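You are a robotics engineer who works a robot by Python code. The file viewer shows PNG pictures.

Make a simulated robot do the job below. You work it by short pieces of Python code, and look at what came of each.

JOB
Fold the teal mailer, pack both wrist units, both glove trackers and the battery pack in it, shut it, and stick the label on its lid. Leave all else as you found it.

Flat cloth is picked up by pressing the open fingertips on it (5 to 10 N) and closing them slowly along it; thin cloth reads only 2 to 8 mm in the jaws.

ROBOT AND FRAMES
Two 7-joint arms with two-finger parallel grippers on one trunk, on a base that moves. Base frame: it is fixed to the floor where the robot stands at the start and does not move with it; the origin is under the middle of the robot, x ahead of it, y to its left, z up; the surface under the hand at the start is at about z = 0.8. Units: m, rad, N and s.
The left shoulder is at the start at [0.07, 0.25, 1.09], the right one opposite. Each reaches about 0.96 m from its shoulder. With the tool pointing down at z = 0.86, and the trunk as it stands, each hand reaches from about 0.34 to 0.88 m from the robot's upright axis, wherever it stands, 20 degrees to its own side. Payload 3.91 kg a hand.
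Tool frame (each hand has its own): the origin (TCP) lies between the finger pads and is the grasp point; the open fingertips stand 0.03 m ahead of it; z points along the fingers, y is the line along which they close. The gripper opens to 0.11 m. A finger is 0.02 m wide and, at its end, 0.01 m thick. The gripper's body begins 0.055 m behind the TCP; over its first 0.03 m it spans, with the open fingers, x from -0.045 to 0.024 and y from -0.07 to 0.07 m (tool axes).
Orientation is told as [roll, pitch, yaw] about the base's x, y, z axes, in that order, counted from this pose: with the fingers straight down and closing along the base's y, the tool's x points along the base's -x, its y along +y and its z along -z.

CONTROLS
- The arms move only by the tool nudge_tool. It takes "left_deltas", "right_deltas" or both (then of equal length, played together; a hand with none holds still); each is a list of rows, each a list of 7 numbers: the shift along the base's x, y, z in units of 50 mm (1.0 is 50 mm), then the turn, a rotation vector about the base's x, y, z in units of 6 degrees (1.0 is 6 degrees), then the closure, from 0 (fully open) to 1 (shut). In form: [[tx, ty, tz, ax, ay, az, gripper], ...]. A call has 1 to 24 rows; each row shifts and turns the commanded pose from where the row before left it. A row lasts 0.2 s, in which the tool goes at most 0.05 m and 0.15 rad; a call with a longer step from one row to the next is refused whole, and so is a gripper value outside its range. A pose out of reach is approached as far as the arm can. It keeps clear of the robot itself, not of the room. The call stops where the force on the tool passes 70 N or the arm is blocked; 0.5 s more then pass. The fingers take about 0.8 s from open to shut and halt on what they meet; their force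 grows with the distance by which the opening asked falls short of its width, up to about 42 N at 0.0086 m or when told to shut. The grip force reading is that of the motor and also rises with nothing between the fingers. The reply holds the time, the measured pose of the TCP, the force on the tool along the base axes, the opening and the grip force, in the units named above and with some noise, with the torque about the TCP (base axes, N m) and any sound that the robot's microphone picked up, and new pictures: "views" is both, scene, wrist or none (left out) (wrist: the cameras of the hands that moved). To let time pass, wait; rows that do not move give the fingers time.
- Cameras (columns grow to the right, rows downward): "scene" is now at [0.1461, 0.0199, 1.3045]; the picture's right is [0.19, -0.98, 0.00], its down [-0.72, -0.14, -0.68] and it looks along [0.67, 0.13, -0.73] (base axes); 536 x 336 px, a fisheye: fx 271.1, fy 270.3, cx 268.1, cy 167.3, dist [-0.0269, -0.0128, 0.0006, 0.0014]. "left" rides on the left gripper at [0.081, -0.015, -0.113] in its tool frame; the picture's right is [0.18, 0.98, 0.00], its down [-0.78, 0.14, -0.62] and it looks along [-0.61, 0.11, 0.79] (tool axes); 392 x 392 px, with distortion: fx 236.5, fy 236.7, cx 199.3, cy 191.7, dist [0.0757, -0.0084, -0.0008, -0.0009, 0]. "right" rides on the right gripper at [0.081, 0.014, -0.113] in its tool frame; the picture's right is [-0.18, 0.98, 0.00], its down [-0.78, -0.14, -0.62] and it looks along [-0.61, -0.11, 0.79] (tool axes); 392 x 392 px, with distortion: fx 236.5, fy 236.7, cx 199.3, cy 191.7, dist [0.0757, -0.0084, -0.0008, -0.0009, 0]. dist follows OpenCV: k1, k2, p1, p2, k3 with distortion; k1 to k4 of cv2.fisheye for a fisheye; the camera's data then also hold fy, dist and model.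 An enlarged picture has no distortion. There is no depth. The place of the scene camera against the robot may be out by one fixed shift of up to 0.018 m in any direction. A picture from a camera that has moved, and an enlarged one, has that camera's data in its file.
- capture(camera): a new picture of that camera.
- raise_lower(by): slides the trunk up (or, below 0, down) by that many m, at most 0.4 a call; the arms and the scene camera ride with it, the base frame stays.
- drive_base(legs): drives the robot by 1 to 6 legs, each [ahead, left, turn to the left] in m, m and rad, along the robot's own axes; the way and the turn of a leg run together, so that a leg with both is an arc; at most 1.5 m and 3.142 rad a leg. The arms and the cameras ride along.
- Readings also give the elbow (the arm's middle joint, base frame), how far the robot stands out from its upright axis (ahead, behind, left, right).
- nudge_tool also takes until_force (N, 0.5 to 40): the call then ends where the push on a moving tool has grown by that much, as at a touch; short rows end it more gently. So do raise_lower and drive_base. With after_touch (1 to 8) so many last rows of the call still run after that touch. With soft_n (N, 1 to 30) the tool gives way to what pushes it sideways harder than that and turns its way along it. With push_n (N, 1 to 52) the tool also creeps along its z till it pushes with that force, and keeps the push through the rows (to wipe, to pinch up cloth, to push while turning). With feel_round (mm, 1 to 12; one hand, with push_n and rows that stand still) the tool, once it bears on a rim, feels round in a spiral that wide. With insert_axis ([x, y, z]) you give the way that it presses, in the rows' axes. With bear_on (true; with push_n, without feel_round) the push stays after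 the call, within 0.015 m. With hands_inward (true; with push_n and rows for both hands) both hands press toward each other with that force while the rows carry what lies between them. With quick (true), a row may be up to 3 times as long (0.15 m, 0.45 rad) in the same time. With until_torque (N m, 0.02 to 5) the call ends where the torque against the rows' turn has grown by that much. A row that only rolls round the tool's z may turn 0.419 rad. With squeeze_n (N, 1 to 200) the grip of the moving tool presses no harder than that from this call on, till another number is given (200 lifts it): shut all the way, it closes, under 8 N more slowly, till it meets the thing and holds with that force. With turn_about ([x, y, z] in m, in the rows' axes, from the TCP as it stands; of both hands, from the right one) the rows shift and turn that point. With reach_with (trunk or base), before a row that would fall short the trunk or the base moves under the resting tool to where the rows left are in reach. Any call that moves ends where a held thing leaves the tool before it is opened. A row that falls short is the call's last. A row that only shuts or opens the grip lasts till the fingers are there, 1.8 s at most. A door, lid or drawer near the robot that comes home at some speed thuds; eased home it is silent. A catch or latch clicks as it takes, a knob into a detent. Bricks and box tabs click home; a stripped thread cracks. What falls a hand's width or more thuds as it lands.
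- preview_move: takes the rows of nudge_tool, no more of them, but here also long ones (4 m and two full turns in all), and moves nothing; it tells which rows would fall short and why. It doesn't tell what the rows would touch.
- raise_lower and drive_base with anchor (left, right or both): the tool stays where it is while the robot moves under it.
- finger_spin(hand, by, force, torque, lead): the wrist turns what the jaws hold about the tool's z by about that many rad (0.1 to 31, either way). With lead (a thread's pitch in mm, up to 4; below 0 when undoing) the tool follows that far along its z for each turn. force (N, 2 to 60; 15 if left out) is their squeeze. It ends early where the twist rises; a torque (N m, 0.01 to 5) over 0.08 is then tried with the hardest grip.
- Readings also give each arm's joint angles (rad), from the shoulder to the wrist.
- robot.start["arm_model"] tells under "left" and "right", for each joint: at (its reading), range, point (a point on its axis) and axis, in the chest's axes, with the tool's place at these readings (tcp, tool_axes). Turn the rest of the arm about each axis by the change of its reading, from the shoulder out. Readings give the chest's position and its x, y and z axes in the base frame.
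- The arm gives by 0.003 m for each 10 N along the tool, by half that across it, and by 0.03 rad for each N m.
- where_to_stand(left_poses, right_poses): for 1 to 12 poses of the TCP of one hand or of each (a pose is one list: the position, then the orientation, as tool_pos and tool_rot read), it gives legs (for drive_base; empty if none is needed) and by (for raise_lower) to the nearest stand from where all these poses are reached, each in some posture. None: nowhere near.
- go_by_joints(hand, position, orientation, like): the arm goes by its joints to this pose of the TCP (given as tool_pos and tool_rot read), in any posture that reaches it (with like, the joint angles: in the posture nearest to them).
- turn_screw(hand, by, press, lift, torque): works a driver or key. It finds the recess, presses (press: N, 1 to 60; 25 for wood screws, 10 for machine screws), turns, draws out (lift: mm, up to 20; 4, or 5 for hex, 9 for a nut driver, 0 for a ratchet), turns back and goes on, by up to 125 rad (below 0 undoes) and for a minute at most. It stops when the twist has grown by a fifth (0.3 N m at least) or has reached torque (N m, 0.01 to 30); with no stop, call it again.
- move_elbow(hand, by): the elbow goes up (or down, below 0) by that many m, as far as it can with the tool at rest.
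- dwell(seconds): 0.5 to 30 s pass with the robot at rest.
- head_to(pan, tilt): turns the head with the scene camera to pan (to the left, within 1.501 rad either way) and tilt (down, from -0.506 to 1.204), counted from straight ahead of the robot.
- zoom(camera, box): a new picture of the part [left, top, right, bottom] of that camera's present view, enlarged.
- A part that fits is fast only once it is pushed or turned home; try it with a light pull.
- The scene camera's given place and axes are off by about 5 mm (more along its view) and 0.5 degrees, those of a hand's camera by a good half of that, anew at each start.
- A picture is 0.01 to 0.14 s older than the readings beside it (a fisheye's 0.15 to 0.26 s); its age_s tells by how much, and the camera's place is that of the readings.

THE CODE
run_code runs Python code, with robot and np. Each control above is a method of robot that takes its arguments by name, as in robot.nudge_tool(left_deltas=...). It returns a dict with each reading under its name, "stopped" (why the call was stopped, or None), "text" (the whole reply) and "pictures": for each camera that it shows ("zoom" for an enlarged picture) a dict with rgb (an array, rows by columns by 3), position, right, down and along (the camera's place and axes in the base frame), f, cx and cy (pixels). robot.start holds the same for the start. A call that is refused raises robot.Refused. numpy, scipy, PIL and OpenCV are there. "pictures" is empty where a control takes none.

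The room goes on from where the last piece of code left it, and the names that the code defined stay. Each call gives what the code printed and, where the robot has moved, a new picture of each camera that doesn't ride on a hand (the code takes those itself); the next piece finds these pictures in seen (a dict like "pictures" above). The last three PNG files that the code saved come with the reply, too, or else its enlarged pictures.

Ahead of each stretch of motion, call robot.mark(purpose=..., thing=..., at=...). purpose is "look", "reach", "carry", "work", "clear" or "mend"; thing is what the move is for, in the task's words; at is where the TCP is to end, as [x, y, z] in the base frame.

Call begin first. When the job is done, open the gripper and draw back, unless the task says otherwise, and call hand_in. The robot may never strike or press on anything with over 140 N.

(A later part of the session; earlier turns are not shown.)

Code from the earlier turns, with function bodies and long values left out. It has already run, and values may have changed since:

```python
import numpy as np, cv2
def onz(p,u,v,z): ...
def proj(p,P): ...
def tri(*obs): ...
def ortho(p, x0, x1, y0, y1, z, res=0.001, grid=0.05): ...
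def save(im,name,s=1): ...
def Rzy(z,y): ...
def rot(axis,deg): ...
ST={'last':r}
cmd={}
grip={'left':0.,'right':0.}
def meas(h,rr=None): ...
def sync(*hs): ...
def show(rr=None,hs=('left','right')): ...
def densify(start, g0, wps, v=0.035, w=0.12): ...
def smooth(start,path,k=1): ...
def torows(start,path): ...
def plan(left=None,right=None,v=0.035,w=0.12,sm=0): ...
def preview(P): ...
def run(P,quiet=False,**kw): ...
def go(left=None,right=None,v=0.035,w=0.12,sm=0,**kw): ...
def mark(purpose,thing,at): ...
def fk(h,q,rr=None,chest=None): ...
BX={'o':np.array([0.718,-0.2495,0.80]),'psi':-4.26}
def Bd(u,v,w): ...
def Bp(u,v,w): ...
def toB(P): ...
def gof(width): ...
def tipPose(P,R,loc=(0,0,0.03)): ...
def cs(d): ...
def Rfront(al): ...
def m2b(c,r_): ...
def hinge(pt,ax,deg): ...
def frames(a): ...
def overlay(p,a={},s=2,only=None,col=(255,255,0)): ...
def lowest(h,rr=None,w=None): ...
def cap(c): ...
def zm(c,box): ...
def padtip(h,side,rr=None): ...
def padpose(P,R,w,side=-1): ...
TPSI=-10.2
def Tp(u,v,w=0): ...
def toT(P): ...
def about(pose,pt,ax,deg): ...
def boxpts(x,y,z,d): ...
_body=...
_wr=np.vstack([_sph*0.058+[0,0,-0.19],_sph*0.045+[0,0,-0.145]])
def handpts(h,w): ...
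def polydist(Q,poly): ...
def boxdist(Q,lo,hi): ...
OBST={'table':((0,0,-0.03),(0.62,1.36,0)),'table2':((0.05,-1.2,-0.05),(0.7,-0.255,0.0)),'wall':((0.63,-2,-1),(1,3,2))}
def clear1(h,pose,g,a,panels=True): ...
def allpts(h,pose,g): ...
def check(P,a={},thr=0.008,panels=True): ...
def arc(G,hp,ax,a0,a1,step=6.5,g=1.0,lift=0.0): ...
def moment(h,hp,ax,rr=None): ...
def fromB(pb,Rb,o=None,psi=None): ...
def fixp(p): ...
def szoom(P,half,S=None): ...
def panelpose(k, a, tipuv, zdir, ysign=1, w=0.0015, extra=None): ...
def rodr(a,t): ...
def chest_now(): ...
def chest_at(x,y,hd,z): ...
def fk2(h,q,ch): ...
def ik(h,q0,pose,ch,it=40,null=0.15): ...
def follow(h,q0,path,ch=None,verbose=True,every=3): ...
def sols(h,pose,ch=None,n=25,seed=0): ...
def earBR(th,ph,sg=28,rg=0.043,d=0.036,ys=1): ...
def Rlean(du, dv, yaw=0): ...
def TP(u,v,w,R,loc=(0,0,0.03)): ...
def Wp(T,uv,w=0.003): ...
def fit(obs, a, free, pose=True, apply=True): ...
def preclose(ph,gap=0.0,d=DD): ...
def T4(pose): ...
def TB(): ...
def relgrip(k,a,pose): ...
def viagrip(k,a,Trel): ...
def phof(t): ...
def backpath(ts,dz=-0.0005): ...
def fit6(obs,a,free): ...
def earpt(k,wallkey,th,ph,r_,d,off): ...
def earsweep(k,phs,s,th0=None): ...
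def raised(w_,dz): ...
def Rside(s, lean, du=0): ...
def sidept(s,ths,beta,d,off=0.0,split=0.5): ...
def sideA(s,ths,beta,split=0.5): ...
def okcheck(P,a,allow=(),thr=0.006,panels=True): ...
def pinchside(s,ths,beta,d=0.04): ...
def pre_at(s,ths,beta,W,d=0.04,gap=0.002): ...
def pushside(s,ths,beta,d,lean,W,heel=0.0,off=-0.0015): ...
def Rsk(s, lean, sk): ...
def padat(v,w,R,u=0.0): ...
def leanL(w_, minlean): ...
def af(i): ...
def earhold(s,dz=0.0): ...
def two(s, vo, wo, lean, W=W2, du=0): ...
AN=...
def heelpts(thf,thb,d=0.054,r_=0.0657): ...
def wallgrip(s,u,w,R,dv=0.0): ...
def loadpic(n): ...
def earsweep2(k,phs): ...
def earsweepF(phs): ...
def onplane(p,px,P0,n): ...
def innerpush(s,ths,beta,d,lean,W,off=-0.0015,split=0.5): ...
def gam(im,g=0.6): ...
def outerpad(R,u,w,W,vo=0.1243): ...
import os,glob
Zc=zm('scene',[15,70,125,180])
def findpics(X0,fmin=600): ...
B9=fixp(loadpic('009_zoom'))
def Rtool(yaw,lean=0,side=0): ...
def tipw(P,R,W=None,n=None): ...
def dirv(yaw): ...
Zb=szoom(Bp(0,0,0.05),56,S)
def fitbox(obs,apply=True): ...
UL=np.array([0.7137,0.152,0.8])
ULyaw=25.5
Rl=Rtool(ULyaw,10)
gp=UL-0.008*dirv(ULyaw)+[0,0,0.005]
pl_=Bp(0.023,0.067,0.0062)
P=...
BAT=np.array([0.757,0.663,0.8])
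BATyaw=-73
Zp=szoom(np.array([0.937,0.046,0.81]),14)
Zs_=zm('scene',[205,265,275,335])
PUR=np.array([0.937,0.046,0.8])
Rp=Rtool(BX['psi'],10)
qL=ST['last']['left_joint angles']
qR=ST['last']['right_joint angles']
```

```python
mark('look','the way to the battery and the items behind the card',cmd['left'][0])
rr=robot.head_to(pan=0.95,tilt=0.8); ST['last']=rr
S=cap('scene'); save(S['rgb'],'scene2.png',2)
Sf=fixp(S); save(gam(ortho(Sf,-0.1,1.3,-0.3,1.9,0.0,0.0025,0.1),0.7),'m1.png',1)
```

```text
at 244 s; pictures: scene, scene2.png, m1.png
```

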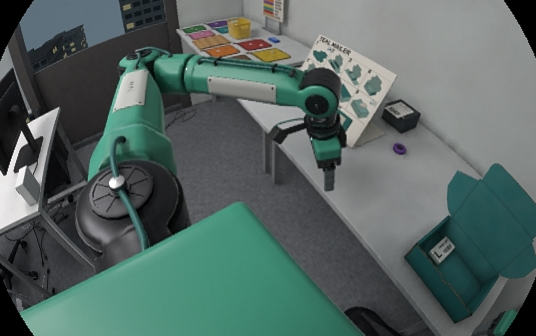

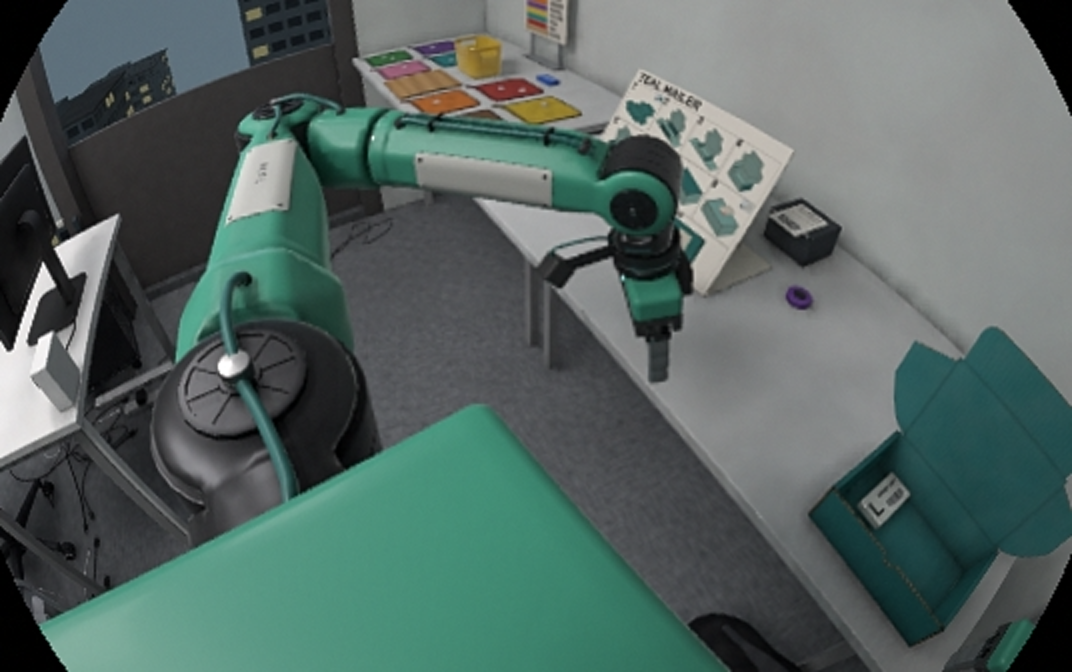

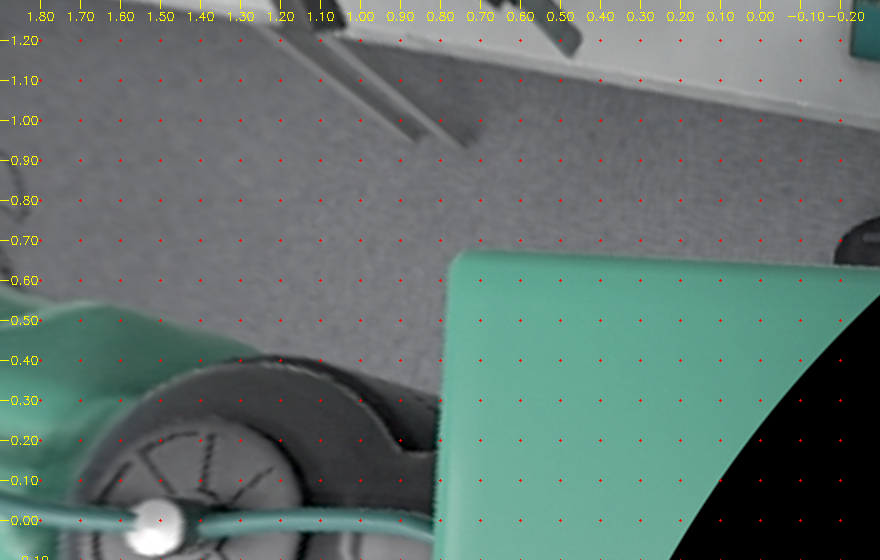

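```python
def basenow():
    return np.array(ST['last']['robot x, y, heading'],float)
def legto(x,y,hd,frm=None):
    b=basenow() if frm is None else np.array(frm,float); th=hd-b[2]
    D=np.array([x-b[0],y-b[1],0]); d=rot([0,0,1],-np.degrees(b[2]+th/2))@D
    d/=np.sinc(th/2/np.pi); return [float(d[0]),float(d[1]),float(th)]
Pw=Tp(-0.35,1.30); leg=legto(Pw[0],Pw[1],np.radians(TPSI-10)); print(np.round(Pw,3),np.round(leg,3))
mark('reach','wrist unit (orange) and glove tracker (green)',[0.89,0.99,0.99])
rr=robot.drive_base(legs=[leg]); ST['last']=rr; print(rr['stopped'],basenow(),np.round(toT(np.r_[basenow()[:2],0.8]),3))
rr=robot.head_to(pan=-0.05,tilt=0.8); ST['last']=rr; sync(); show()
S=cap('scene'); save(S['rgb'],'scene2.png',2)
```

```text
[0.354 0.838 0.8  ] [ 0.098  1.136 -0.302]
None [ 0.3662  0.8468 -0.362 ] [-0.339  1.31   0.   ]
left p [0.9031 1.0032 0.9866] err mm [0. 0. 0.] deg [0. 0. 0.] F [0.0, 0.3, 0.5] T [-0.04, 0.0, 0.04] w 0.0779 gf 0.0 q [ 1.48  1.35 -1.52  2.27  1.46 -1.39  0.37]
right p [0.6857 0.5028 0.9825] err mm [0. 0. 0.] deg [0. 0. 0.] F [-0.8, 0.4, 0.1] T [-0.02, 0.02, -0.02] w 0.0747 gf 0.0 q [ 1.6   0.96 -1.68  2.43  1.26 -1.5   1.48]
t 251.2 stopped None []
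at 251 s; pictures: scene, scene2.png
```

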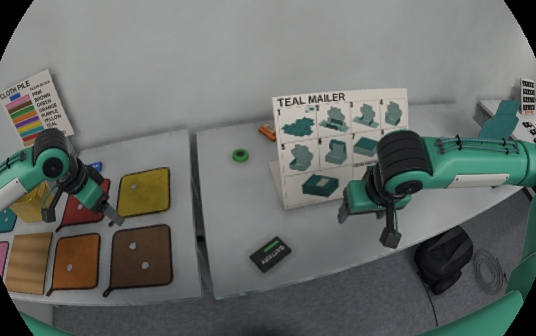

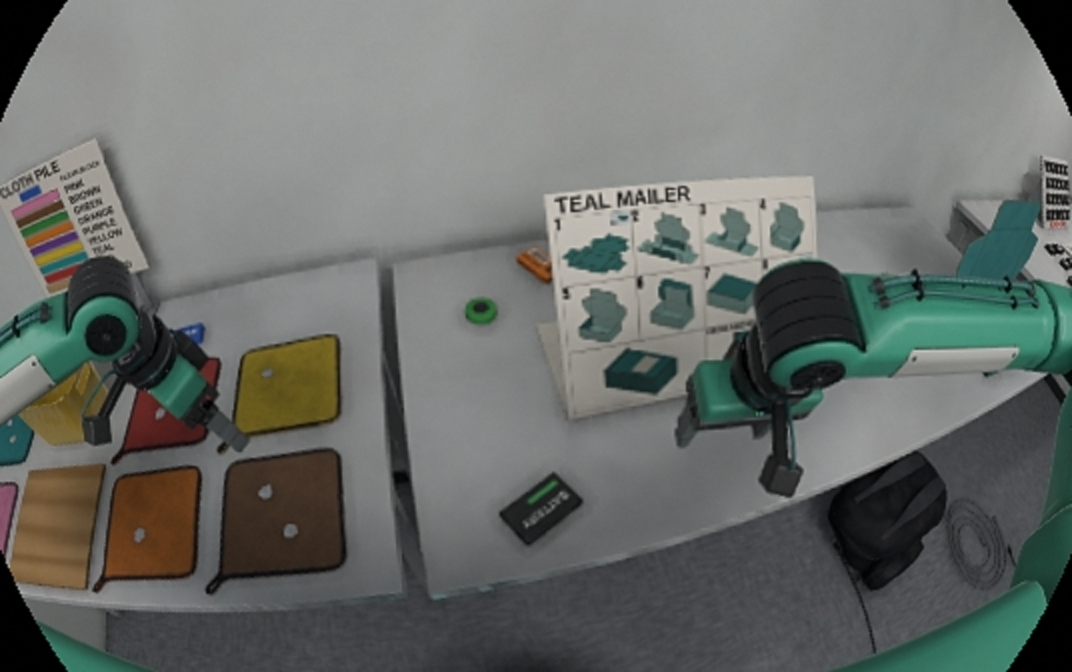

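```python
S=cap('scene')
Zo=fixp(zm('scene',[228,100,300,172])); save(Zo['rgb'],'a.png',2)
Zcd=fixp(zm('scene',[190,80,410,300])); save(Zcd['rgb'],'b.png',2)
Zbt=fixp(zm('scene',[240,225,300,285]))
o1=ortho(Zo,1.05,1.27,0.44,0.72,0.818,0.0004,0.02); o2=ortho(Zbt,0.68,0.845,0.58,0.745,0.815,0.0003,0.02)
n=min(o1.shape[0],o2.shape[0]); save(np.hstack([o1[:n],o2[:n]]),'m1.png',1)
print(S['position'])
```

```text
[0.503  0.7883 1.4074]
at 251 s; pictures: a.png, b.png, m1.png
```

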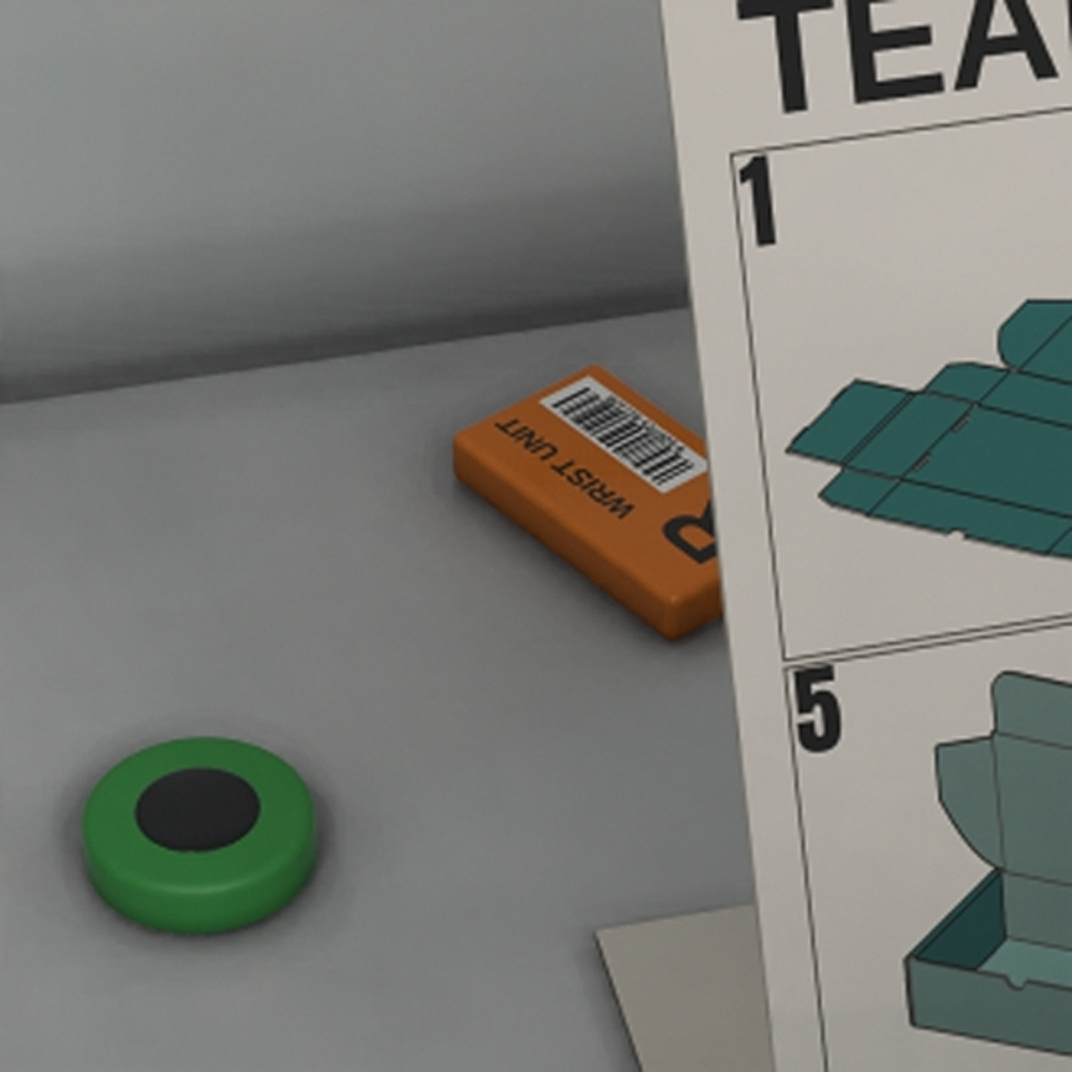

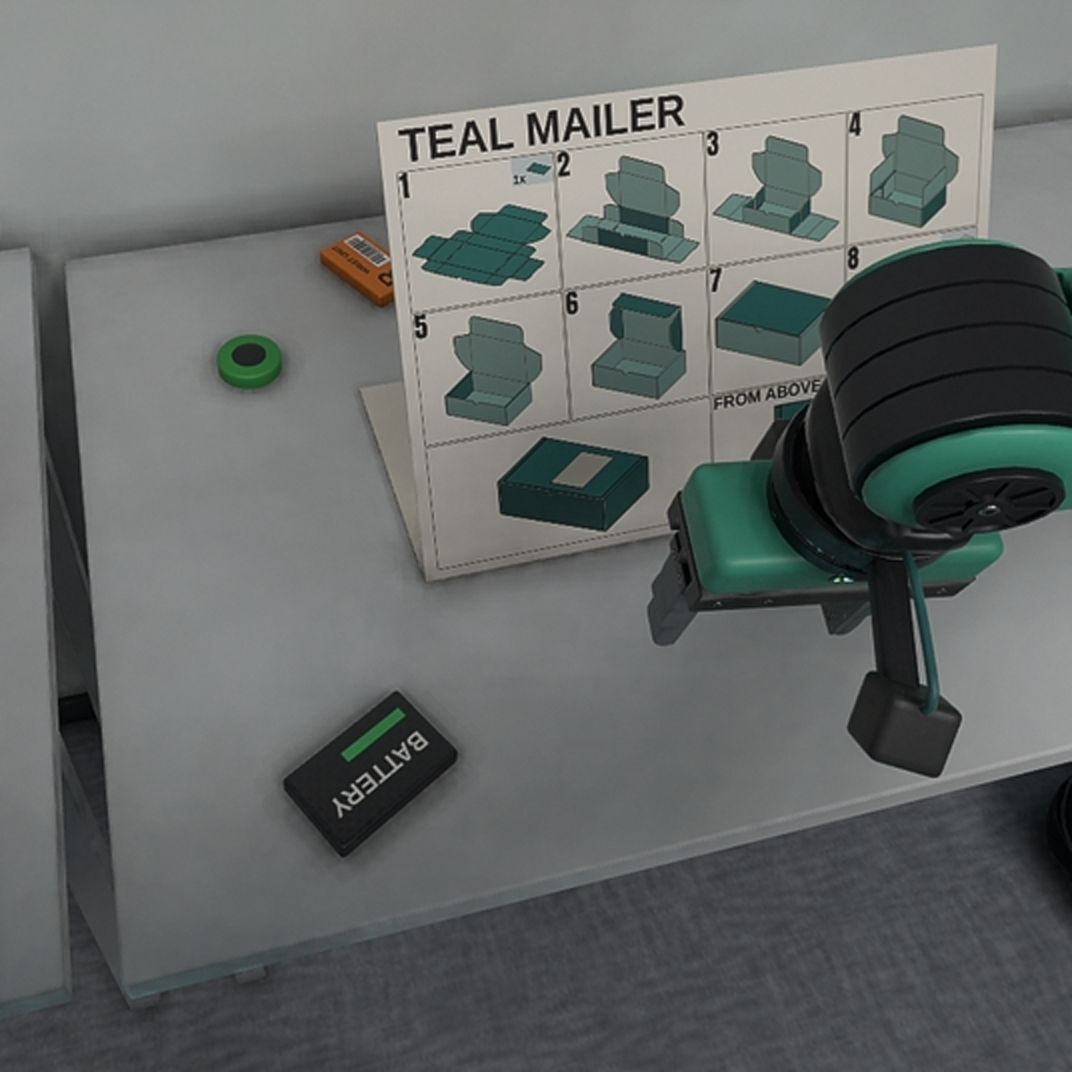

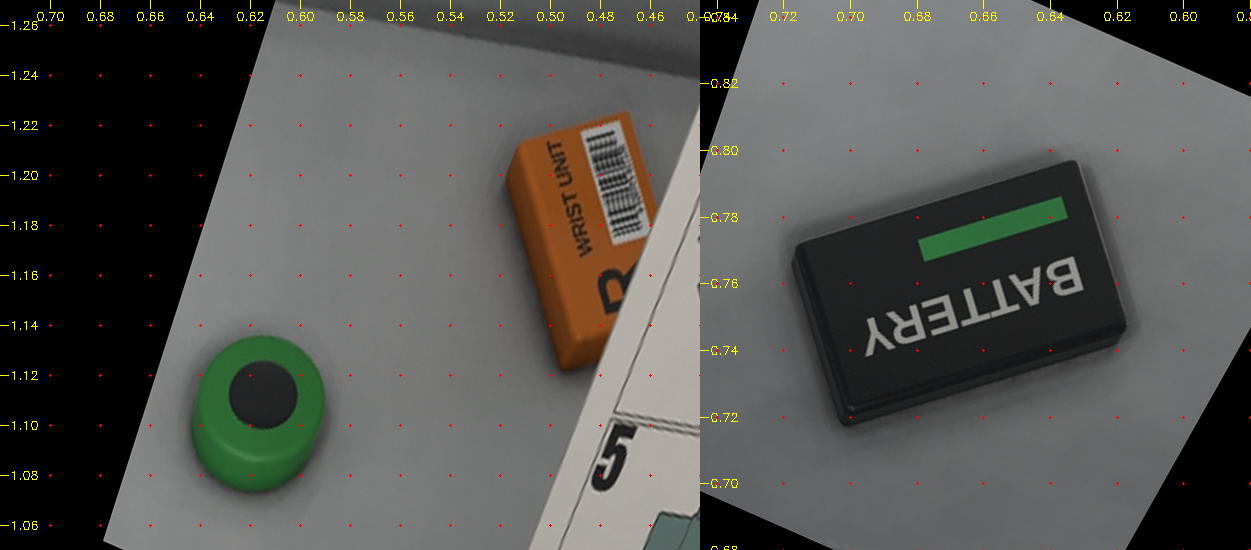

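```python
Zc1=fixp(Zc)
for nm,pa,pb in (('top left',(377,121),(180,396)),('top right',(997,44),(843,391))):
    X,e=tri((Zcd,pa[0]/2,pa[1]/2),(Zc1,pb[0]/2,pb[1]/2)); print(nm,np.round(X,3),np.round(toT(X),3),np.round(e,4))
for nm,px in (('bottom left',(427,581)),('foot',(360,387)),('table back left',(66,260)),('table front left',(127,987))):
    X=onz(Zcd,px[0]/2,px[1]/2,0.8); print(nm,np.round(X,3),np.round(toT(X),3))
X,e=tri((Zcd,66/2,990/2),(B9,77/2,605/2)); print('cloth bench corner',np.round(X,3),np.round(toT(X),3),e)
Sf=fixp(S)
for px in ((402,591),(100,606),(377,258)): print(np.round(toT(onz(Sf,px[0]/2,px[1]/2,X[2])),3))
print('wall foot?',np.round(toT(onz(Zo,300/2,365/2,0.8)),3))
GRN=np.array([1.112,0.616,0.8]); ORG=np.array([1.181,0.4795,0.8]); ORGyaw=16.2; BAT=np.array([0.759,0.667,0.8]); PUR=np.array([0.936,0.043,0.8])
print(np.round(toT(GRN),3),np.round(toT(ORG),3),np.round(toT(BAT),3))
print(np.round(_wr.min(0),3),np.round(_wr.max(0),3),np.round(_body.min(0),3),np.round(_body.max(0),3))
```

```text
top left [1.015 0.55  1.066] [0.352 1.133 0.266] [0.001 0.001]
top right [0.941 0.137 1.064] [0.352 0.713 0.264] [0.001 0.001]
bottom left [0.87  0.575 0.8  ] [0.205 1.132 0.   ]
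foot [1.059 0.541 0.8  ] [0.396 1.132 0.   ]
table back left [1.313 0.718 0.8  ] [0.616 1.352 0.   ]
table front left [0.706 0.828 0.8  ] [-1.000e-03  1.352e+00  0.000e+00]
cloth bench corner [0.712 0.854 0.819] [-1.000e-03  1.379e+00  1.900e-02] [0.0008284662159205595, 0.0008284662159205423]
[0.003 1.382 0.019]
[-0.004  1.836  0.019]
[0.615 1.38  0.019]
wall foot? [0.614 1.159 0.   ]
[0.436 1.215 0.   ] [0.528 1.093 0.   ] [0.079 1.203 0.   ]
[-0.058 -0.058 -0.248] [ 0.058  0.058 -0.101] [-0.065 -0.07  -0.135] [ 0.026  0.07  -0.055]
at 251 s; pictures: none, as the robot has not moved
```

```python
OBST['card1']=((0.200,0.708,0),(0.40,1.137,0.01)); 
for i in range(9):
    OBST['card_%d'%i]=((0.200+0.147*i/9,0.708,0.268*i/9),(0.210+0.147*(i+1)/9,1.137,0.268*(i+1)/9))
OBST['cardrib']=((0.22,0.80,0),(0.40,1.05,0.2))
OBST.pop('card2',None); OBST.pop('card3',None)
OBST['table']=((0,0,-0.03),(0.616,1.352,0)); OBST['cloth']=((0,1.378,-0.02),(0.62,2.6,0.027)); OBST['wall']=((0.625,-2,-1),(1,3,2))
CARD=np.array([Tp(0.205+0.147*s,v,0.266*s) for s in np.linspace(0,1,16) for v in np.linspace(0.713,1.133,22)])
def segd(a,b,Q):
    d=b-a; t=np.clip((Q-a)@d/(d@d),0,1); return np.linalg.norm(Q-a-t[:,None]*d,axis=1).min()
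def armclear(pts,pose,Q=None):
    Q=CARD if Q is None else Q
    return min(segd(pts[1],pts[3],Q)-0.065,segd(pts[3],pts[5],Q)-0.048,segd(pts[5],pose[0]-0.11*pose[1][:,2],Q)-0.058)
def relpose(pose,b0,b1,dz=0):
    Rr=rot([0,0,1],np.degrees(b1[2]-b0[2])); return (np.r_[b1[:2],dz]+Rr@(pose[0]-np.r_[b0[:2],0]),Rr@pose[1])
def trial(h,b1,z,wps,q0=None,start=None,full=False):
    b0=basenow(); ch=chest_at(b1[0]+0.006*np.cos(b1[2]),b1[1]+0.006*np.sin(b1[2]),b1[2],z)
    st=start or relpose(cmd[h],b0,b1,z-ST['last']['chest position'][2])
    path=densify(st,0.3,wps,0.04,0.12); o=follow(h,q0 if q0 is not None else ST['last'][h+'_joint angles'],path,ch,verbose=False)
    cl=[armclear(pts,w_) for (q,e,pts),w_ in zip(o,path)]
    if full: return o,path,cl
    return max(e for q,e,p_ in o),min(cl),cl[-1],o[-1][0],toT(o[-1][2][3]),np.linalg.norm(o[-1][2][5]-o[-1][2][1])
def BT(u,v,hd): Pw=Tp(u,v); return np.array([Pw[0],Pw[1],np.radians(TPSI+hd)])
print('R -> green')
for (u,v,hd,z) in [(-0.33,1.5,0,1.19),(-0.33,1.5,20,1.19),(-0.33,1.6,0,1.19),(-0.33,1.6,20,1.19),(-0.33,1.7,10,1.19),(-0.33,1.6,20,1.3),(-0.33,1.5,20,1.35)]:
    for yaw,lean in ((-45,20),(-80,20),(-20,15)):
        R_=Rtool(TPSI+yaw,lean)
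        wps=[tipw(Tp(0.25,1.29,0.13),R_,0.08),tipw(GRN+[0,0,0.05],R_,0.08),tipw(GRN+[0,0,0.005],R_,0.08)]
        e,c,cl,q,el,ext=trial('right',BT(u,v,hd),z,wps); print((u,v,hd,z),(yaw,lean),'err %.3f minclear %.3f end %.3f ext %.3f'%(e,c,cl,ext),np.round(q,2),np.round(el,2))
print('L -> orange')
for (u,v,hd,z) in [(-0.339,1.31,-10.5,1.19),(-0.32,1.25,-25,1.19),(-0.32,1.15,-10,1.19),(-0.32,1.15,-25,1.19),(-0.32,1.1,-15,1.19),(-0.32,1.2,-35,1.19)]:
    for yaw,lean in ((ORGyaw,0),(ORGyaw-90,10),(ORGyaw-90,20)):
        R_=Rtool(yaw,lean)
        wps=[tipw(Tp(0.35,1.28,0.13),R_,0.08),tipw(Tp(0.50,1.2,0.08),R_,0.08),tipw(ORG+[0,0,0.05],R_,0.08),tipw(ORG+[0,0,0.005],R_,0.08)]
        e,c,cl,q,el,ext=trial('left',BT(u,v,hd),z,wps); print((u,v,hd,z),(round(yaw),lean),'err %.3f minclear %.3f end %.3f ext %.3f'%(e,c,cl,ext),np.round(q,2),np.round(el,2))
```

```text
R -> green
(-0.33, 1.5, 0, 1.19) (-45, 20) err 0.000 minclear 0.035 end 0.035 ext 0.664 [ 1.34  0.53 -1.65  1.17  1.1  -1.29  1.54] [0.09 1.06 0.31]
(-0.33, 1.5, 0, 1.19) (-80, 20) err 0.000 minclear 0.047 end 0.047 ext 0.704 [ 1.37  0.39 -1.72  0.95  1.23 -1.44  2.03] [0.11 1.11 0.31]
(-0.33, 1.5, 0, 1.19) (-20, 15) err 0.000 minclear 0.013 end 0.013 ext 0.662 [ 1.32  0.59 -1.59  1.18  1.2  -1.2   1.03] [0.08 1.04 0.3 ]
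(-0.33, 1.5, 20, 1.19) (-45, 20) err 0.000 minclear 0.021 end 0.021 ext 0.586 [ 1.24  1.09 -1.58  1.52  1.07 -1.29  1.69] [0.12 1.03 0.32]
(-0.33, 1.5, 20, 1.19) (-80, 20) err 0.000 minclear 0.023 end 0.023 ext 0.624 [ 1.29  0.98 -1.61  1.36  1.18 -1.47  2.2 ] [0.15 1.06 0.32]
(-0.33, 1.5, 20, 1.19) (-20, 15) err 0.000 minclear 0.003 end 0.003 ext 0.586 [ 1.23  1.15 -1.56  1.52  1.19 -1.16  1.18] [0.11 1.01 0.33]
(-0.33, 1.6, 0, 1.19) (-45, 20) err 0.000 minclear 0.053 end 0.053 ext 0.669 [ 1.31  0.67 -1.59  1.15  1.1  -1.24  1.38] [0.06 1.12 0.31]
(-0.33, 1.6, 0, 1.19) (-80, 20) err 0.000 minclear 0.068 end 0.068 ext 0.705 [ 1.34  0.53 -1.64  0.94  1.18 -1.4   1.89] [0.09 1.16 0.31]
(-0.33, 1.6, 0, 1.19) (-20, 15) err 0.000 minclear 0.029 end 0.029 ext 0.672 [ 1.29  0.71 -1.55  1.13  1.24 -1.16  0.84] [0.05 1.1  0.3 ]
(-0.33, 1.6, 20, 1.19) (-45, 20) err 0.000 minclear 0.044 end 0.044 ext 0.598 [ 1.18  1.23 -1.52  1.47  1.1  -1.2   1.51] [0.08 1.09 0.33]
(-0.33, 1.6, 20, 1.19) (-80, 20) err 0.000 minclear 0.050 end 0.050 ext 0.632 [ 1.22  1.12 -1.54  1.32  1.16 -1.41  2.03] [0.11 1.12 0.33]
(-0.33, 1.6, 20, 1.19) (-20, 15) err 0.000 minclear 0.022 end 0.022 ext 0.604 [ 1.18  1.28 -1.52  1.45  1.27 -1.08  0.97] [0.07 1.08 0.34]
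(-0.33, 1.7, 10, 1.19) (-45, 20) err 0.000 minclear 0.068 end 0.068 ext 0.653 [ 1.22  1.06 -1.51  1.22  1.14 -1.16  1.25] [0.04 1.17 0.32]
(-0.33, 1.7, 10, 1.19) (-80, 20) err 0.000 minclear 0.082 end 0.082 ext 0.685 [ 1.26  0.94 -1.54  1.06  1.16 -1.36  1.79] [0.08 1.2  0.31]
(-0.33, 1.7, 10, 1.19) (-20, 15) err 0.000 minclear 0.041 end 0.041 ext 0.662 [ 1.21  1.09 -1.48  1.18  1.33 -1.09  0.68] [0.03 1.16 0.32]
(-0.33, 1.6, 20, 1.3) (-45, 20) err 0.000 minclear 0.054 end 0.054 ext 0.639 [ 0.97  1.11 -1.48  1.29  1.03 -1.02  1.54] [0.1  1.12 0.39]
(-0.33, 1.6, 20, 1.3) (-80, 20) err 0.000 minclear 0.064 end 0.064 ext 0.671 [ 1.01  1.   -1.47  1.13  1.1  -1.24  2.03] [0.12 1.15 0.38]
(-0.33, 1.6, 20, 1.3) (-20, 15) err 0.000 minclear 0.030 end 0.030 ext 0.644 [ 0.98  1.16 -1.5   1.27  1.23 -0.89  0.97] [0.09 1.1  0.4 ]
(-0.33, 1.5, 20, 1.35) (-45, 20) err 0.000 minclear 0.039 end 0.039 ext 0.653 [ 0.93  0.91 -1.47  1.23  0.92 -1.07  1.69] [0.13 1.07 0.4 ]
(-0.33, 1.5, 20, 1.35) (-80, 20) err 0.000 minclear 0.049 end 0.049 ext 0.687 [ 0.97  0.8  -1.47  1.05  1.03 -1.26  2.15] [0.15 1.12 0.39]
(-0.33, 1.5, 20, 1.35) (-20, 15) err 0.000 minclear 0.017 end 0.017 ext 0.652 [ 0.94  0.97 -1.5   1.23  1.09 -0.91  1.16] [0.12 1.06 0.41]
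L -> orange
(-0.339, 1.31, -10.5, 1.19) (16, 0) err 0.116 minclear -0.031 end -0.027 ext 0.771 [ 1.35 -0.37 -1.56  0.06  1.51 -1.16  0.94] [0.1  1.32 0.31]
(-0.339, 1.31, -10.5, 1.19) (-74, 10) err 0.085 minclear -0.001 end -0.001 ext 0.771 [ 1.34 -0.33 -1.58  0.06  1.62 -1.06 -0.64] [0.11 1.33 0.31]
(-0.339, 1.31, -10.5, 1.19) (-74, 20) err 0.050 minclear 0.043 end 0.049 ext 0.771 [ 1.32 -0.23 -1.52  0.14  1.62 -0.95 -0.61] [0.13 1.36 0.3 ]
(-0.32, 1.25, -25, 1.19) (16, 0) err 0.007 minclear -0.002 end -0.002 ext 0.771 [ 1.35  0.01 -1.48  0.1   1.46 -1.34  0.99] [0.2  1.26 0.31]
(-0.32, 1.25, -25, 1.19) (-74, 10) err 0.000 minclear 0.050 end 0.050 ext 0.751 [ 1.3   0.25 -1.42  0.56  1.43 -1.23 -0.39] [0.23 1.36 0.29]
(-0.32, 1.25, -25, 1.19) (-74, 20) err 0.000 minclear 0.074 end 0.078 ext 0.725 [ 1.25  0.39 -1.37  0.8   1.42 -1.08 -0.32] [0.23 1.42 0.28]
(-0.32, 1.15, -10, 1.19) (16, 0) err 0.027 minclear -0.020 end -0.020 ext 0.771 [ 1.35 -0.15 -1.58  0.1   1.52 -1.3   0.89] [0.16 1.24 0.31]
(-0.32, 1.15, -10, 1.19) (-74, 10) err 0.006 minclear 0.000 end 0.001 ext 0.771 [ 1.34 -0.11 -1.42  0.1   1.49 -1.22 -0.75] [0.16 1.25 0.3 ]
(-0.32, 1.15, -10, 1.19) (-74, 20) err 0.000 minclear 0.051 end 0.052 ext 0.755 [ 1.27  0.11 -1.35  0.51  1.46 -1.11 -0.6 ] [0.18 1.34 0.28]
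(-0.32, 1.15, -25, 1.19) (16, 0) err 0.000 minclear 0.028 end 0.028 ext 0.741 [ 1.32  0.4  -1.49  0.67  1.44 -1.38  1.17] [0.24 1.31 0.3 ]
(-0.32, 1.15, -25, 1.19) (-74, 10) err 0.000 minclear 0.055 end 0.055 ext 0.715 [ 1.27  0.53 -1.43  0.87  1.44 -1.23 -0.35] [0.24 1.37 0.29]
(-0.32, 1.15, -25, 1.19) (-74, 20) err 0.000 minclear 0.072 end 0.076 ext 0.692 [ 1.21  0.63 -1.38  1.02  1.46 -1.07 -0.34] [0.23 1.41 0.28]
(-0.32, 1.1, -15, 1.19) (16, 0) err 0.000 minclear -0.012 end -0.012 ext 0.767 [ 1.34  0.1  -1.48  0.32  1.44 -1.37  0.94] [0.2  1.24 0.3 ]
(-0.32, 1.1, -15, 1.19) (-74, 10) err 0.000 minclear 0.034 end 0.034 ext 0.742 [ 1.29  0.3  -1.43  0.66  1.45 -1.25 -0.52] [0.2  1.32 0.29]
(-0.32, 1.1, -15, 1.19) (-74, 20) err 0.000 minclear 0.059 end 0.062 ext 0.721 [ 1.24  0.42 -1.37  0.83  1.48 -1.1  -0.5 ] [0.19 1.37 0.27]
(-0.32, 1.2, -35, 1.19) (16, 0) err 0.000 minclear 0.049 end 0.049 ext 0.719 [ 1.29  0.61 -1.47  0.85  1.44 -1.38  1.3 ] [0.27 1.35 0.3 ]
(-0.32, 1.2, -35, 1.19) (-74, 10) err 0.000 minclear 0.068 end 0.069 ext 0.692 [ 1.24  0.73 -1.42  1.02  1.44 -1.21 -0.22] [0.27 1.4  0.29]
(-0.32, 1.2, -35, 1.19) (-74, 20) err 0.000 minclear 0.080 end 0.085 ext 0.669 [ 1.18  0.82 -1.38  1.15  1.45 -1.03 -0.21] [0.26 1.44 0.29]
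at 251 s; pictures: none, as the robot has not moved
```

```python
qR=[1.39,1.12,-1.8,1.99,1.22,-1.15,0.8]
for (u,v,hd,z) in [(-0.33,1.0,5,1.19),(-0.33,0.95,10,1.19),(-0.32,0.92,15,1.19),(-0.32,0.95,0,1.19),(-0.32,0.9,5,1.19),(-0.32,0.9,10,1.19)]:
    b1=BT(u,v,hd); print((u,v,hd,z))
    for nm,pose in (('bat',tipw(BAT+[0,0,0.004],Rtool(107,10))),('box mid',tipw(Bp(0.02,0,0.006),Rtool(BX['psi'],10))),('box FR',tipw(Bp(-0.035,-0.045,0.006),Rtool(BX['psi']-30,15))),('pur',tipw(PUR+[0,0,0.004],Rtool(TPSI+20,12))),('pur2',tipw(PUR+[0,0,0.004],Rtool(TPSI+60,15)))):
        e,c,cl,q,el,ext=trial('right',b1,z,[raised(pose,0.1),pose]); print('    ',nm,'err %.3f minclear %.3f end %.3f ext %.3f'%(e,c,cl,ext),np.round(q,2),np.round(el,2))
print('L -> orange')
for (u,v,hd,z) in [(-0.32,1.2,-35,1.19),(-0.32,1.2,-42,1.19),(-0.32,1.28,-42,1.19),(-0.32,1.28,-50,1.19),(-0.32,1.2,-50,1.19)]:
    for yaw,lean,side in ((ORGyaw,0,0),(ORGyaw,0,5),(ORGyaw,6,5),(ORGyaw-180,8,0)):
        R_=Rtool(yaw,lean,side)
        wps=[tipw(Tp(0.35,1.28,0.13),R_,0.08),tipw(Tp(0.50,1.2,0.08),R_,0.08),tipw(ORG+[0,0,0.05],R_,0.08),tipw(ORG+[0,0,0.005],R_,0.08)]
        e,c,cl,q,el,ext=trial('left',BT(u,v,hd),z,wps); print((u,v,hd,z),(round(yaw),lean,side),'err %.3f minclear %.3f end %.3f ext %.3f'%(e,c,cl,ext),np.round(q,2),np.round(el,2))
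```

```text
(-0.33, 1.0, 5, 1.19)
     bat err 0.000 minclear 0.118 end 0.118 ext 0.557 [ 1.32  0.   -1.76  1.63  1.35 -1.24 -0.29] [0.15 0.81 0.29]
     box mid err 0.000 minclear 0.178 end 0.483 ext 0.686 [ 1.08  1.55 -1.59  1.05  1.92 -0.97 -0.5 ] [-0.18  0.36  0.38]
     box FR err 0.000 minclear 0.189 end 0.508 ext 0.669 [ 1.13  1.67 -1.73  1.14  1.89 -0.79  0.01] [-0.22  0.36  0.4 ]
     pur err 0.000 minclear 0.021 end 0.049 ext 0.601 [ 1.25  1.03 -1.55  1.46  1.39 -1.09  0.2 ] [0.   0.44 0.32]
     pur2 err 0.000 minclear 0.030 end 0.078 ext 0.625 [ 1.22  1.03 -1.51  1.36  1.61 -1.1  -0.68] [0.   0.44 0.32]
(-0.33, 0.95, 10, 1.19)
     bat err 0.000 minclear 0.113 end 0.113 ext 0.576 [ 1.31 -0.02 -1.75  1.56  1.36 -1.24 -0.26] [0.16 0.81 0.29]
     box mid err 0.000 minclear 0.170 end 0.483 ext 0.642 [ 1.17  1.72 -1.74  1.28  1.89 -0.89 -0.36] [-0.18  0.32  0.4 ]
     box FR err 0.004 minclear 0.179 end 0.491 ext 0.625 [ 1.22  1.85 -1.85  1.36  1.77 -0.74  0.17] [-0.23  0.32  0.41]
     pur err 0.000 minclear 0.022 end 0.049 ext 0.573 [ 1.25  1.11 -1.58  1.57  1.35 -1.08  0.34] [0.03 0.4  0.33]
     pur2 err 0.000 minclear 0.030 end 0.078 ext 0.594 [ 1.22  1.12 -1.54  1.49  1.58 -1.05 -0.55] [0.02 0.4  0.32]
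(-0.32, 0.92, 15, 1.19)
     bat err 0.000 minclear 0.092 end 0.092 ext 0.576 [ 1.32 -0.   -1.74  1.56  1.35 -1.23 -0.19] [0.18 0.82 0.29]
     box mid err 0.004 minclear 0.155 end 0.465 ext 0.611 [ 1.25  1.88 -1.86  1.41  1.85 -0.84 -0.3 ] [-0.18  0.3   0.42]
     box FR err 0.024 minclear 0.163 end 0.465 ext 0.596 [ 1.29  2.01 -1.94  1.48  1.71 -0.71  0.23] [-0.23  0.3   0.43]
     pur err 0.000 minclear 0.017 end 0.049 ext 0.541 [ 1.23  1.22 -1.59  1.69  1.31 -1.06  0.45] [0.05 0.38 0.34]
     pur2 err 0.000 minclear 0.026 end 0.078 ext 0.562 [ 1.21  1.24 -1.56  1.61  1.55 -1.01 -0.44] [0.05 0.37 0.34]
(-0.32, 0.95, 0, 1.19)
     bat err 0.000 minclear 0.118 end 0.118 ext 0.607 [ 1.28 -0.22 -1.74  1.43  1.36 -1.27 -0.37] [0.12 0.8  0.28]
     box mid err 0.000 minclear 0.191 end 0.483 ext 0.646 [ 1.12  1.51 -1.55  1.26  1.73 -0.99 -0.28] [-0.21  0.3   0.37]
     box FR err 0.000 minclear 0.195 end 0.520 ext 0.626 [ 1.11  1.64 -1.63  1.35  1.65 -0.82  0.26] [-0.25  0.3   0.39]
     pur err 0.000 minclear 0.034 end 0.049 ext 0.601 [ 1.28  0.85 -1.58  1.46  1.34 -1.13  0.3 ] [0.02 0.41 0.31]
     pur2 err 0.000 minclear 0.047 end 0.078 ext 0.621 [ 1.25  0.86 -1.52  1.37  1.54 -1.12 -0.57] [0.01 0.41 0.3 ]
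(-0.32, 0.9, 5, 1.19)
     bat err 0.000 minclear 0.118 end 0.118 ext 0.629 [ 1.27 -0.25 -1.72  1.34  1.36 -1.27 -0.35] [0.13 0.8  0.27]
     box mid err 0.000 minclear 0.179 end 0.483 ext 0.601 [ 1.13  1.66 -1.64  1.46  1.7  -0.91 -0.14] [-0.21  0.26  0.4 ]
     box FR err 0.000 minclear 0.183 end 0.503 ext 0.580 [ 1.14  1.79 -1.72  1.54  1.57 -0.76  0.42] [-0.25  0.26  0.42]
     pur err 0.000 minclear 0.035 end 0.049 ext 0.575 [ 1.28  0.92 -1.6   1.56  1.3  -1.12  0.44] [0.05 0.37 0.32]
     pur2 err 0.000 minclear 0.049 end 0.078 ext 0.593 [ 1.25  0.94 -1.55  1.49  1.51 -1.08 -0.43] [0.04 0.37 0.31]
(-0.32, 0.9, 10, 1.19)
     bat err 0.000 minclear 0.116 end 0.116 ext 0.611 [ 1.3  -0.15 -1.73  1.42  1.37 -1.25 -0.28] [0.15 0.81 0.28]
     box mid err 0.000 minclear 0.165 end 0.483 ext 0.597 [ 1.16  1.78 -1.73  1.48  1.76 -0.85 -0.18] [-0.19  0.27  0.41]
     box FR err 0.007 minclear 0.171 end 0.484 ext 0.578 [ 1.19  1.91 -1.83  1.55  1.62 -0.72  0.37] [-0.24  0.27  0.43]
     pur err 0.000 minclear 0.029 end 0.049 ext 0.556 [ 1.26  1.05 -1.6   1.64  1.3  -1.1   0.47] [0.06 0.37 0.32]
     pur2 err 0.000 minclear 0.039 end 0.078 ext 0.575 [ 1.23  1.08 -1.55  1.56  1.51 -1.05 -0.4 ] [0.05 0.36 0.32]
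L -> orange
(-0.32, 1.2, -35, 1.19) (16, 0, 0) err 0.000 minclear 0.049 end 0.049 ext 0.719 [ 1.29  0.61 -1.47  0.85  1.44 -1.38  1.3 ] [0.27 1.35 0.3 ]
(-0.32, 1.2, -35, 1.19) (16, 0, 5) err 0.000 minclear 0.060 end 0.060 ext 0.705 [ 1.25  0.67 -1.42  0.94  1.42 -1.31  1.33] [0.27 1.38 0.29]
(-0.32, 1.2, -35, 1.19) (16, 6, 5) err 0.000 minclear 0.047 end 0.048 ext 0.690 [ 1.25  0.69 -1.43  1.03  1.3  -1.29  1.43] [0.27 1.38 0.29]
(-0.32, 1.2, -35, 1.19) (-164, 8, 0) err 0.000 minclear 0.058 end 0.058 ext 0.739 [ 1.29  0.57 -1.44  0.68  1.57 -1.43 -1.98] [0.27 1.33 0.3 ]
(-0.32, 1.2, -42, 1.19) (16, 0, 0) err 0.000 minclear 0.053 end 0.059 ext 0.693 [ 1.23  0.83 -1.41  1.01  1.43 -1.37  1.37] [0.29 1.37 0.3 ]
(-0.32, 1.2, -42, 1.19) (16, 0, 5) err 0.000 minclear 0.056 end 0.067 ext 0.679 [ 1.19  0.89 -1.37  1.09  1.42 -1.3   1.39] [0.29 1.39 0.3 ]
(-0.32, 1.2, -42, 1.19) (16, 6, 5) err 0.000 minclear 0.053 end 0.053 ext 0.665 [ 1.19  0.9  -1.38  1.17  1.3  -1.28  1.49] [0.29 1.39 0.3 ]
(-0.32, 1.2, -42, 1.19) (-164, 8, 0) err 0.000 minclear 0.051 end 0.072 ext 0.714 [ 1.24  0.8  -1.4   0.88  1.58 -1.41 -1.9 ] [0.29 1.35 0.3 ]
(-0.32, 1.28, -42, 1.19) (16, 0, 0) err 0.000 minclear 0.058 end 0.058 ext 0.725 [ 1.28  0.63 -1.45  0.8   1.44 -1.37  1.36] [0.29 1.36 0.3 ]
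(-0.32, 1.28, -42, 1.19) (16, 0, 5) err 0.000 minclear 0.068 end 0.068 ext 0.710 [ 1.25  0.7  -1.4   0.91  1.42 -1.3   1.39] [0.29 1.39 0.29]
(-0.32, 1.28, -42, 1.19) (16, 6, 5) err 0.000 minclear 0.054 end 0.055 ext 0.697 [ 1.25  0.71 -1.42  0.99  1.3  -1.29  1.5 ] [0.29 1.4  0.29]
(-0.32, 1.28, -42, 1.19) (-164, 8, 0) err 0.000 minclear 0.068 end 0.068 ext 0.743 [ 1.28  0.59 -1.42  0.64  1.57 -1.42 -1.92] [0.28 1.35 0.3 ]
(-0.32, 1.28, -50, 1.19) (16, 0, 0) err 0.000 minclear 0.058 end 0.068 ext 0.696 [ 1.21  0.89 -1.39  0.99  1.43 -1.37  1.43] [0.31 1.38 0.3 ]
(-0.32, 1.28, -50, 1.19) (16, 0, 5) err 0.000 minclear 0.062 end 0.075 ext 0.682 [ 1.17  0.94 -1.35  1.08  1.42 -1.29  1.46] [0.31 1.4  0.3 ]
(-0.32, 1.28, -50, 1.19) (16, 6, 5) err 0.000 minclear 0.060 end 0.061 ext 0.668 [ 1.17  0.95 -1.36  1.15  1.3  -1.28  1.56] [0.31 1.41 0.3 ]
(-0.32, 1.28, -50, 1.19) (-164, 8, 0) err 0.000 minclear 0.055 end 0.083 ext 0.715 [ 1.22  0.86 -1.38  0.87  1.59 -1.4  -1.83] [0.31 1.37 0.3 ]
(-0.32, 1.2, -50, 1.19) (16, 0, 0) err 0.000 minclear 0.030 end 0.065 ext 0.667 [ 1.13  1.07 -1.33  1.16  1.44 -1.36  1.41] [0.3  1.38 0.31]
(-0.32, 1.2, -50, 1.19) (16, 0, 5) err 0.000 minclear 0.033 end 0.071 ext 0.654 [ 1.1   1.12 -1.31  1.22  1.45 -1.26  1.42] [0.3  1.4  0.31]
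(-0.32, 1.2, -50, 1.19) (16, 6, 5) err 0.000 minclear 0.038 end 0.057 ext 0.639 [ 1.09  1.12 -1.32  1.29  1.32 -1.25  1.53] [0.3  1.4  0.31]
(-0.32, 1.2, -50, 1.19) (-164, 8, 0) err 0.000 minclear 0.023 end 0.080 ext 0.688 [ 1.16  1.04 -1.35  1.04  1.61 -1.38 -1.85] [0.3  1.37 0.31]
at 251 s; pictures: none, as the robot has not moved
```

```python
Zk=fixp(zm('scene',[0,150,110,260])); save(Zk['rgb'],'a.png',2)
Sprev=[n for n in sorted(glob.glob('pics/*_scene.png'))][-8:]
for f in Sprev:
    p_=loadpic(os.path.basename(f)[:-4]); print(f,np.round(p_['position'],2),np.round(p_['along'],2))
```

```text
pics/407_scene.png [ 0.15 -0.18  1.41] [ 0.43  0.54 -0.72]
pics/408_scene.png [ 0.15 -0.18  1.41] [ 0.43  0.54 -0.72]
pics/409_scene.png [ 0.15 -0.18  1.41] [ 0.43  0.54 -0.72]
pics/410_scene.png [0.5  0.88 1.41] [ 0.58  0.39 -0.72]
pics/411_scene.png [0.5  0.79 1.41] [ 0.64 -0.28 -0.72]
pics/412_scene.png [0.5  0.79 1.41] [ 0.64 -0.28 -0.72]
pics/413_scene.png [0.5  0.79 1.41] [ 0.64 -0.28 -0.72]
pics/414_scene.png [0.5  0.79 1.41] [ 0.64 -0.28 -0.72]
at 251 s; pictures: a.png
```

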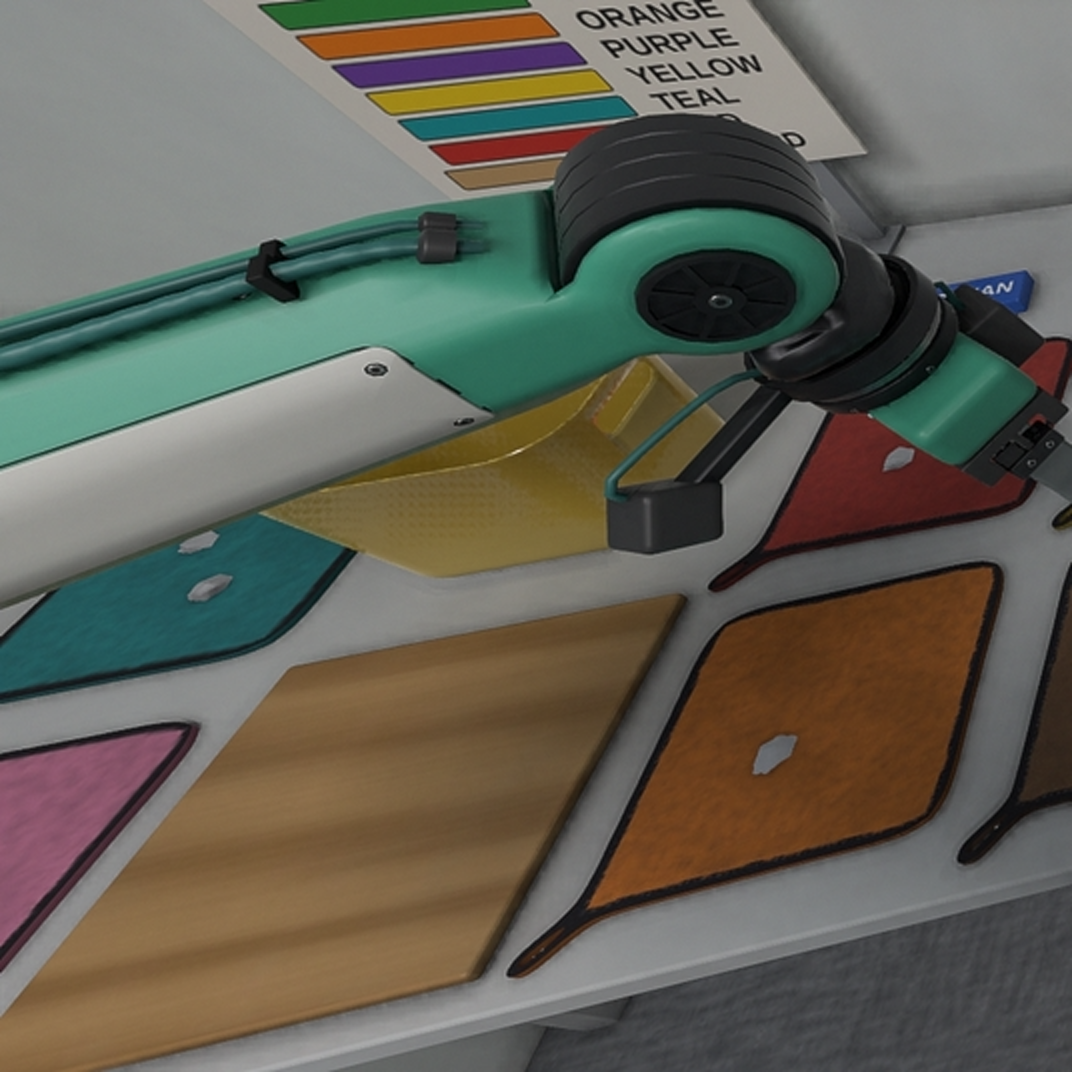

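```python
for px in ((440,577),(610,550)): print('basket foot',np.round(toT(onz(Zk,px[0]/2,px[1]/2,0.82)),3))
G7=fixp(loadpic('408_scene'))
X,e=tri((Zk,260/2,512/2),(G7,455/2,42/2)); print('basket rim',np.round(toT(X),3),np.round(e,3))
for z_ in (0.72,0.78):
    for px in ((120,215),(80,425),(0,470)): X=onz(G7,px[0]/2,px[1]/2,z_); print('desk',z_,np.round(X,2),np.round(toT(X),2))
for px in ((190,540),(170,372),(150,295),(380,205)): X=onz(G7,px[0]/2,px[1]/2,0); print('floor',np.round(X,2),np.round(toT(X),2))
print(ST['last']['stands out'],ST['last']['left_elbow'],ST['last']['right_elbow'])
save(loadpic('410_scene')['rgb'],'b.png',2)
```

```text
basket foot [0.291 2.039 0.02 ]
basket foot [0.287 1.937 0.02 ]
basket rim [0.265 2.016 0.137] [0.001 0.001]
desk 0.72 [-0.17  1.64  0.72] [-1.01  2.   -0.08]
desk 0.72 [-0.33  0.73  0.72] [-1.    1.07 -0.08]
desk 0.72 [-0.62  0.76  0.72] [-1.29  1.05 -0.08]
desk 0.78 [-0.14  1.48  0.78] [-0.95  1.85 -0.02]
desk 0.78 [-0.28  0.65  0.78] [-0.94  1.   -0.02]
desk 0.78 [-0.55  0.68  0.78] [-1.21  0.98 -0.02]
floor [-0.41  0.87  0.  ] [-1.11  1.19 -0.8 ]
floor [-0.3   1.66 -0.  ] [-1.14  1.99 -0.8 ]
floor [-0.32  2.31  0.  ] [-1.28  2.62 -0.8 ]
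floor [0.96 2.1  0.  ] [ 0.02  2.65 -0.8 ]
[0.489, 0.29, 0.71, 0.638] [0.7536, 1.3793, 1.1861] [0.4591, 0.201, 1.1946]
at 251 s; pictures: b.png
```

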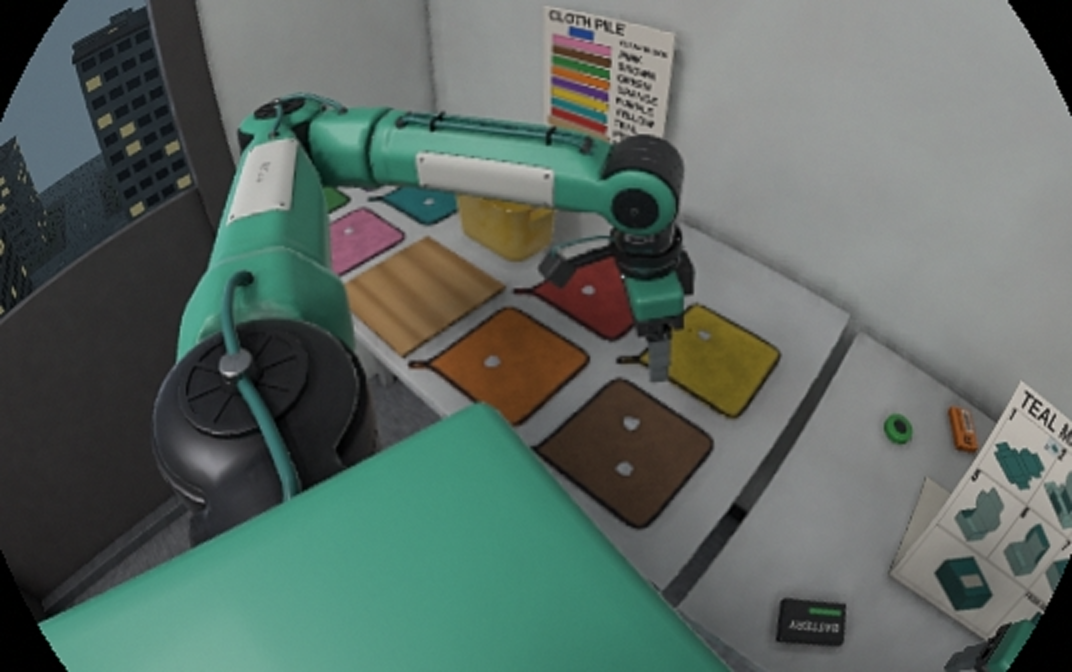

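```python
OBST['basket']=((0.255,1.89,0),(0.48,2.08,0.15))
A_=BT(-0.33,1.62,0)
mark('reach','glove tracker (green)',tipPose(GRN+[0,0,0.004],Rtool(TPSI-60,18)))
rr=robot.drive_base(legs=[legto(*A_)]); ST['last']=rr; sync(); print(rr['stopped'],basenow(),np.round(toT(np.r_[basenow()[:2],0.8]),3))
S=cap('scene'); Zo2=szoom(np.array([1.14,0.55,0.81]),32,S); save(ortho(Zo2,1.05,1.27,0.42,0.68,0.817,0.0004,0.02),'m1.png',1)
for h in cmd: print(h,np.round(toT(cmd[h][0]),3))
```

```text
None [ 0.4273  1.1451 -0.174 ] [-0.332  1.615  0.   ]
left [0.116 1.952 0.188]
right [0.093 1.406 0.182]
at 253 s; pictures: scene, m1.png
```

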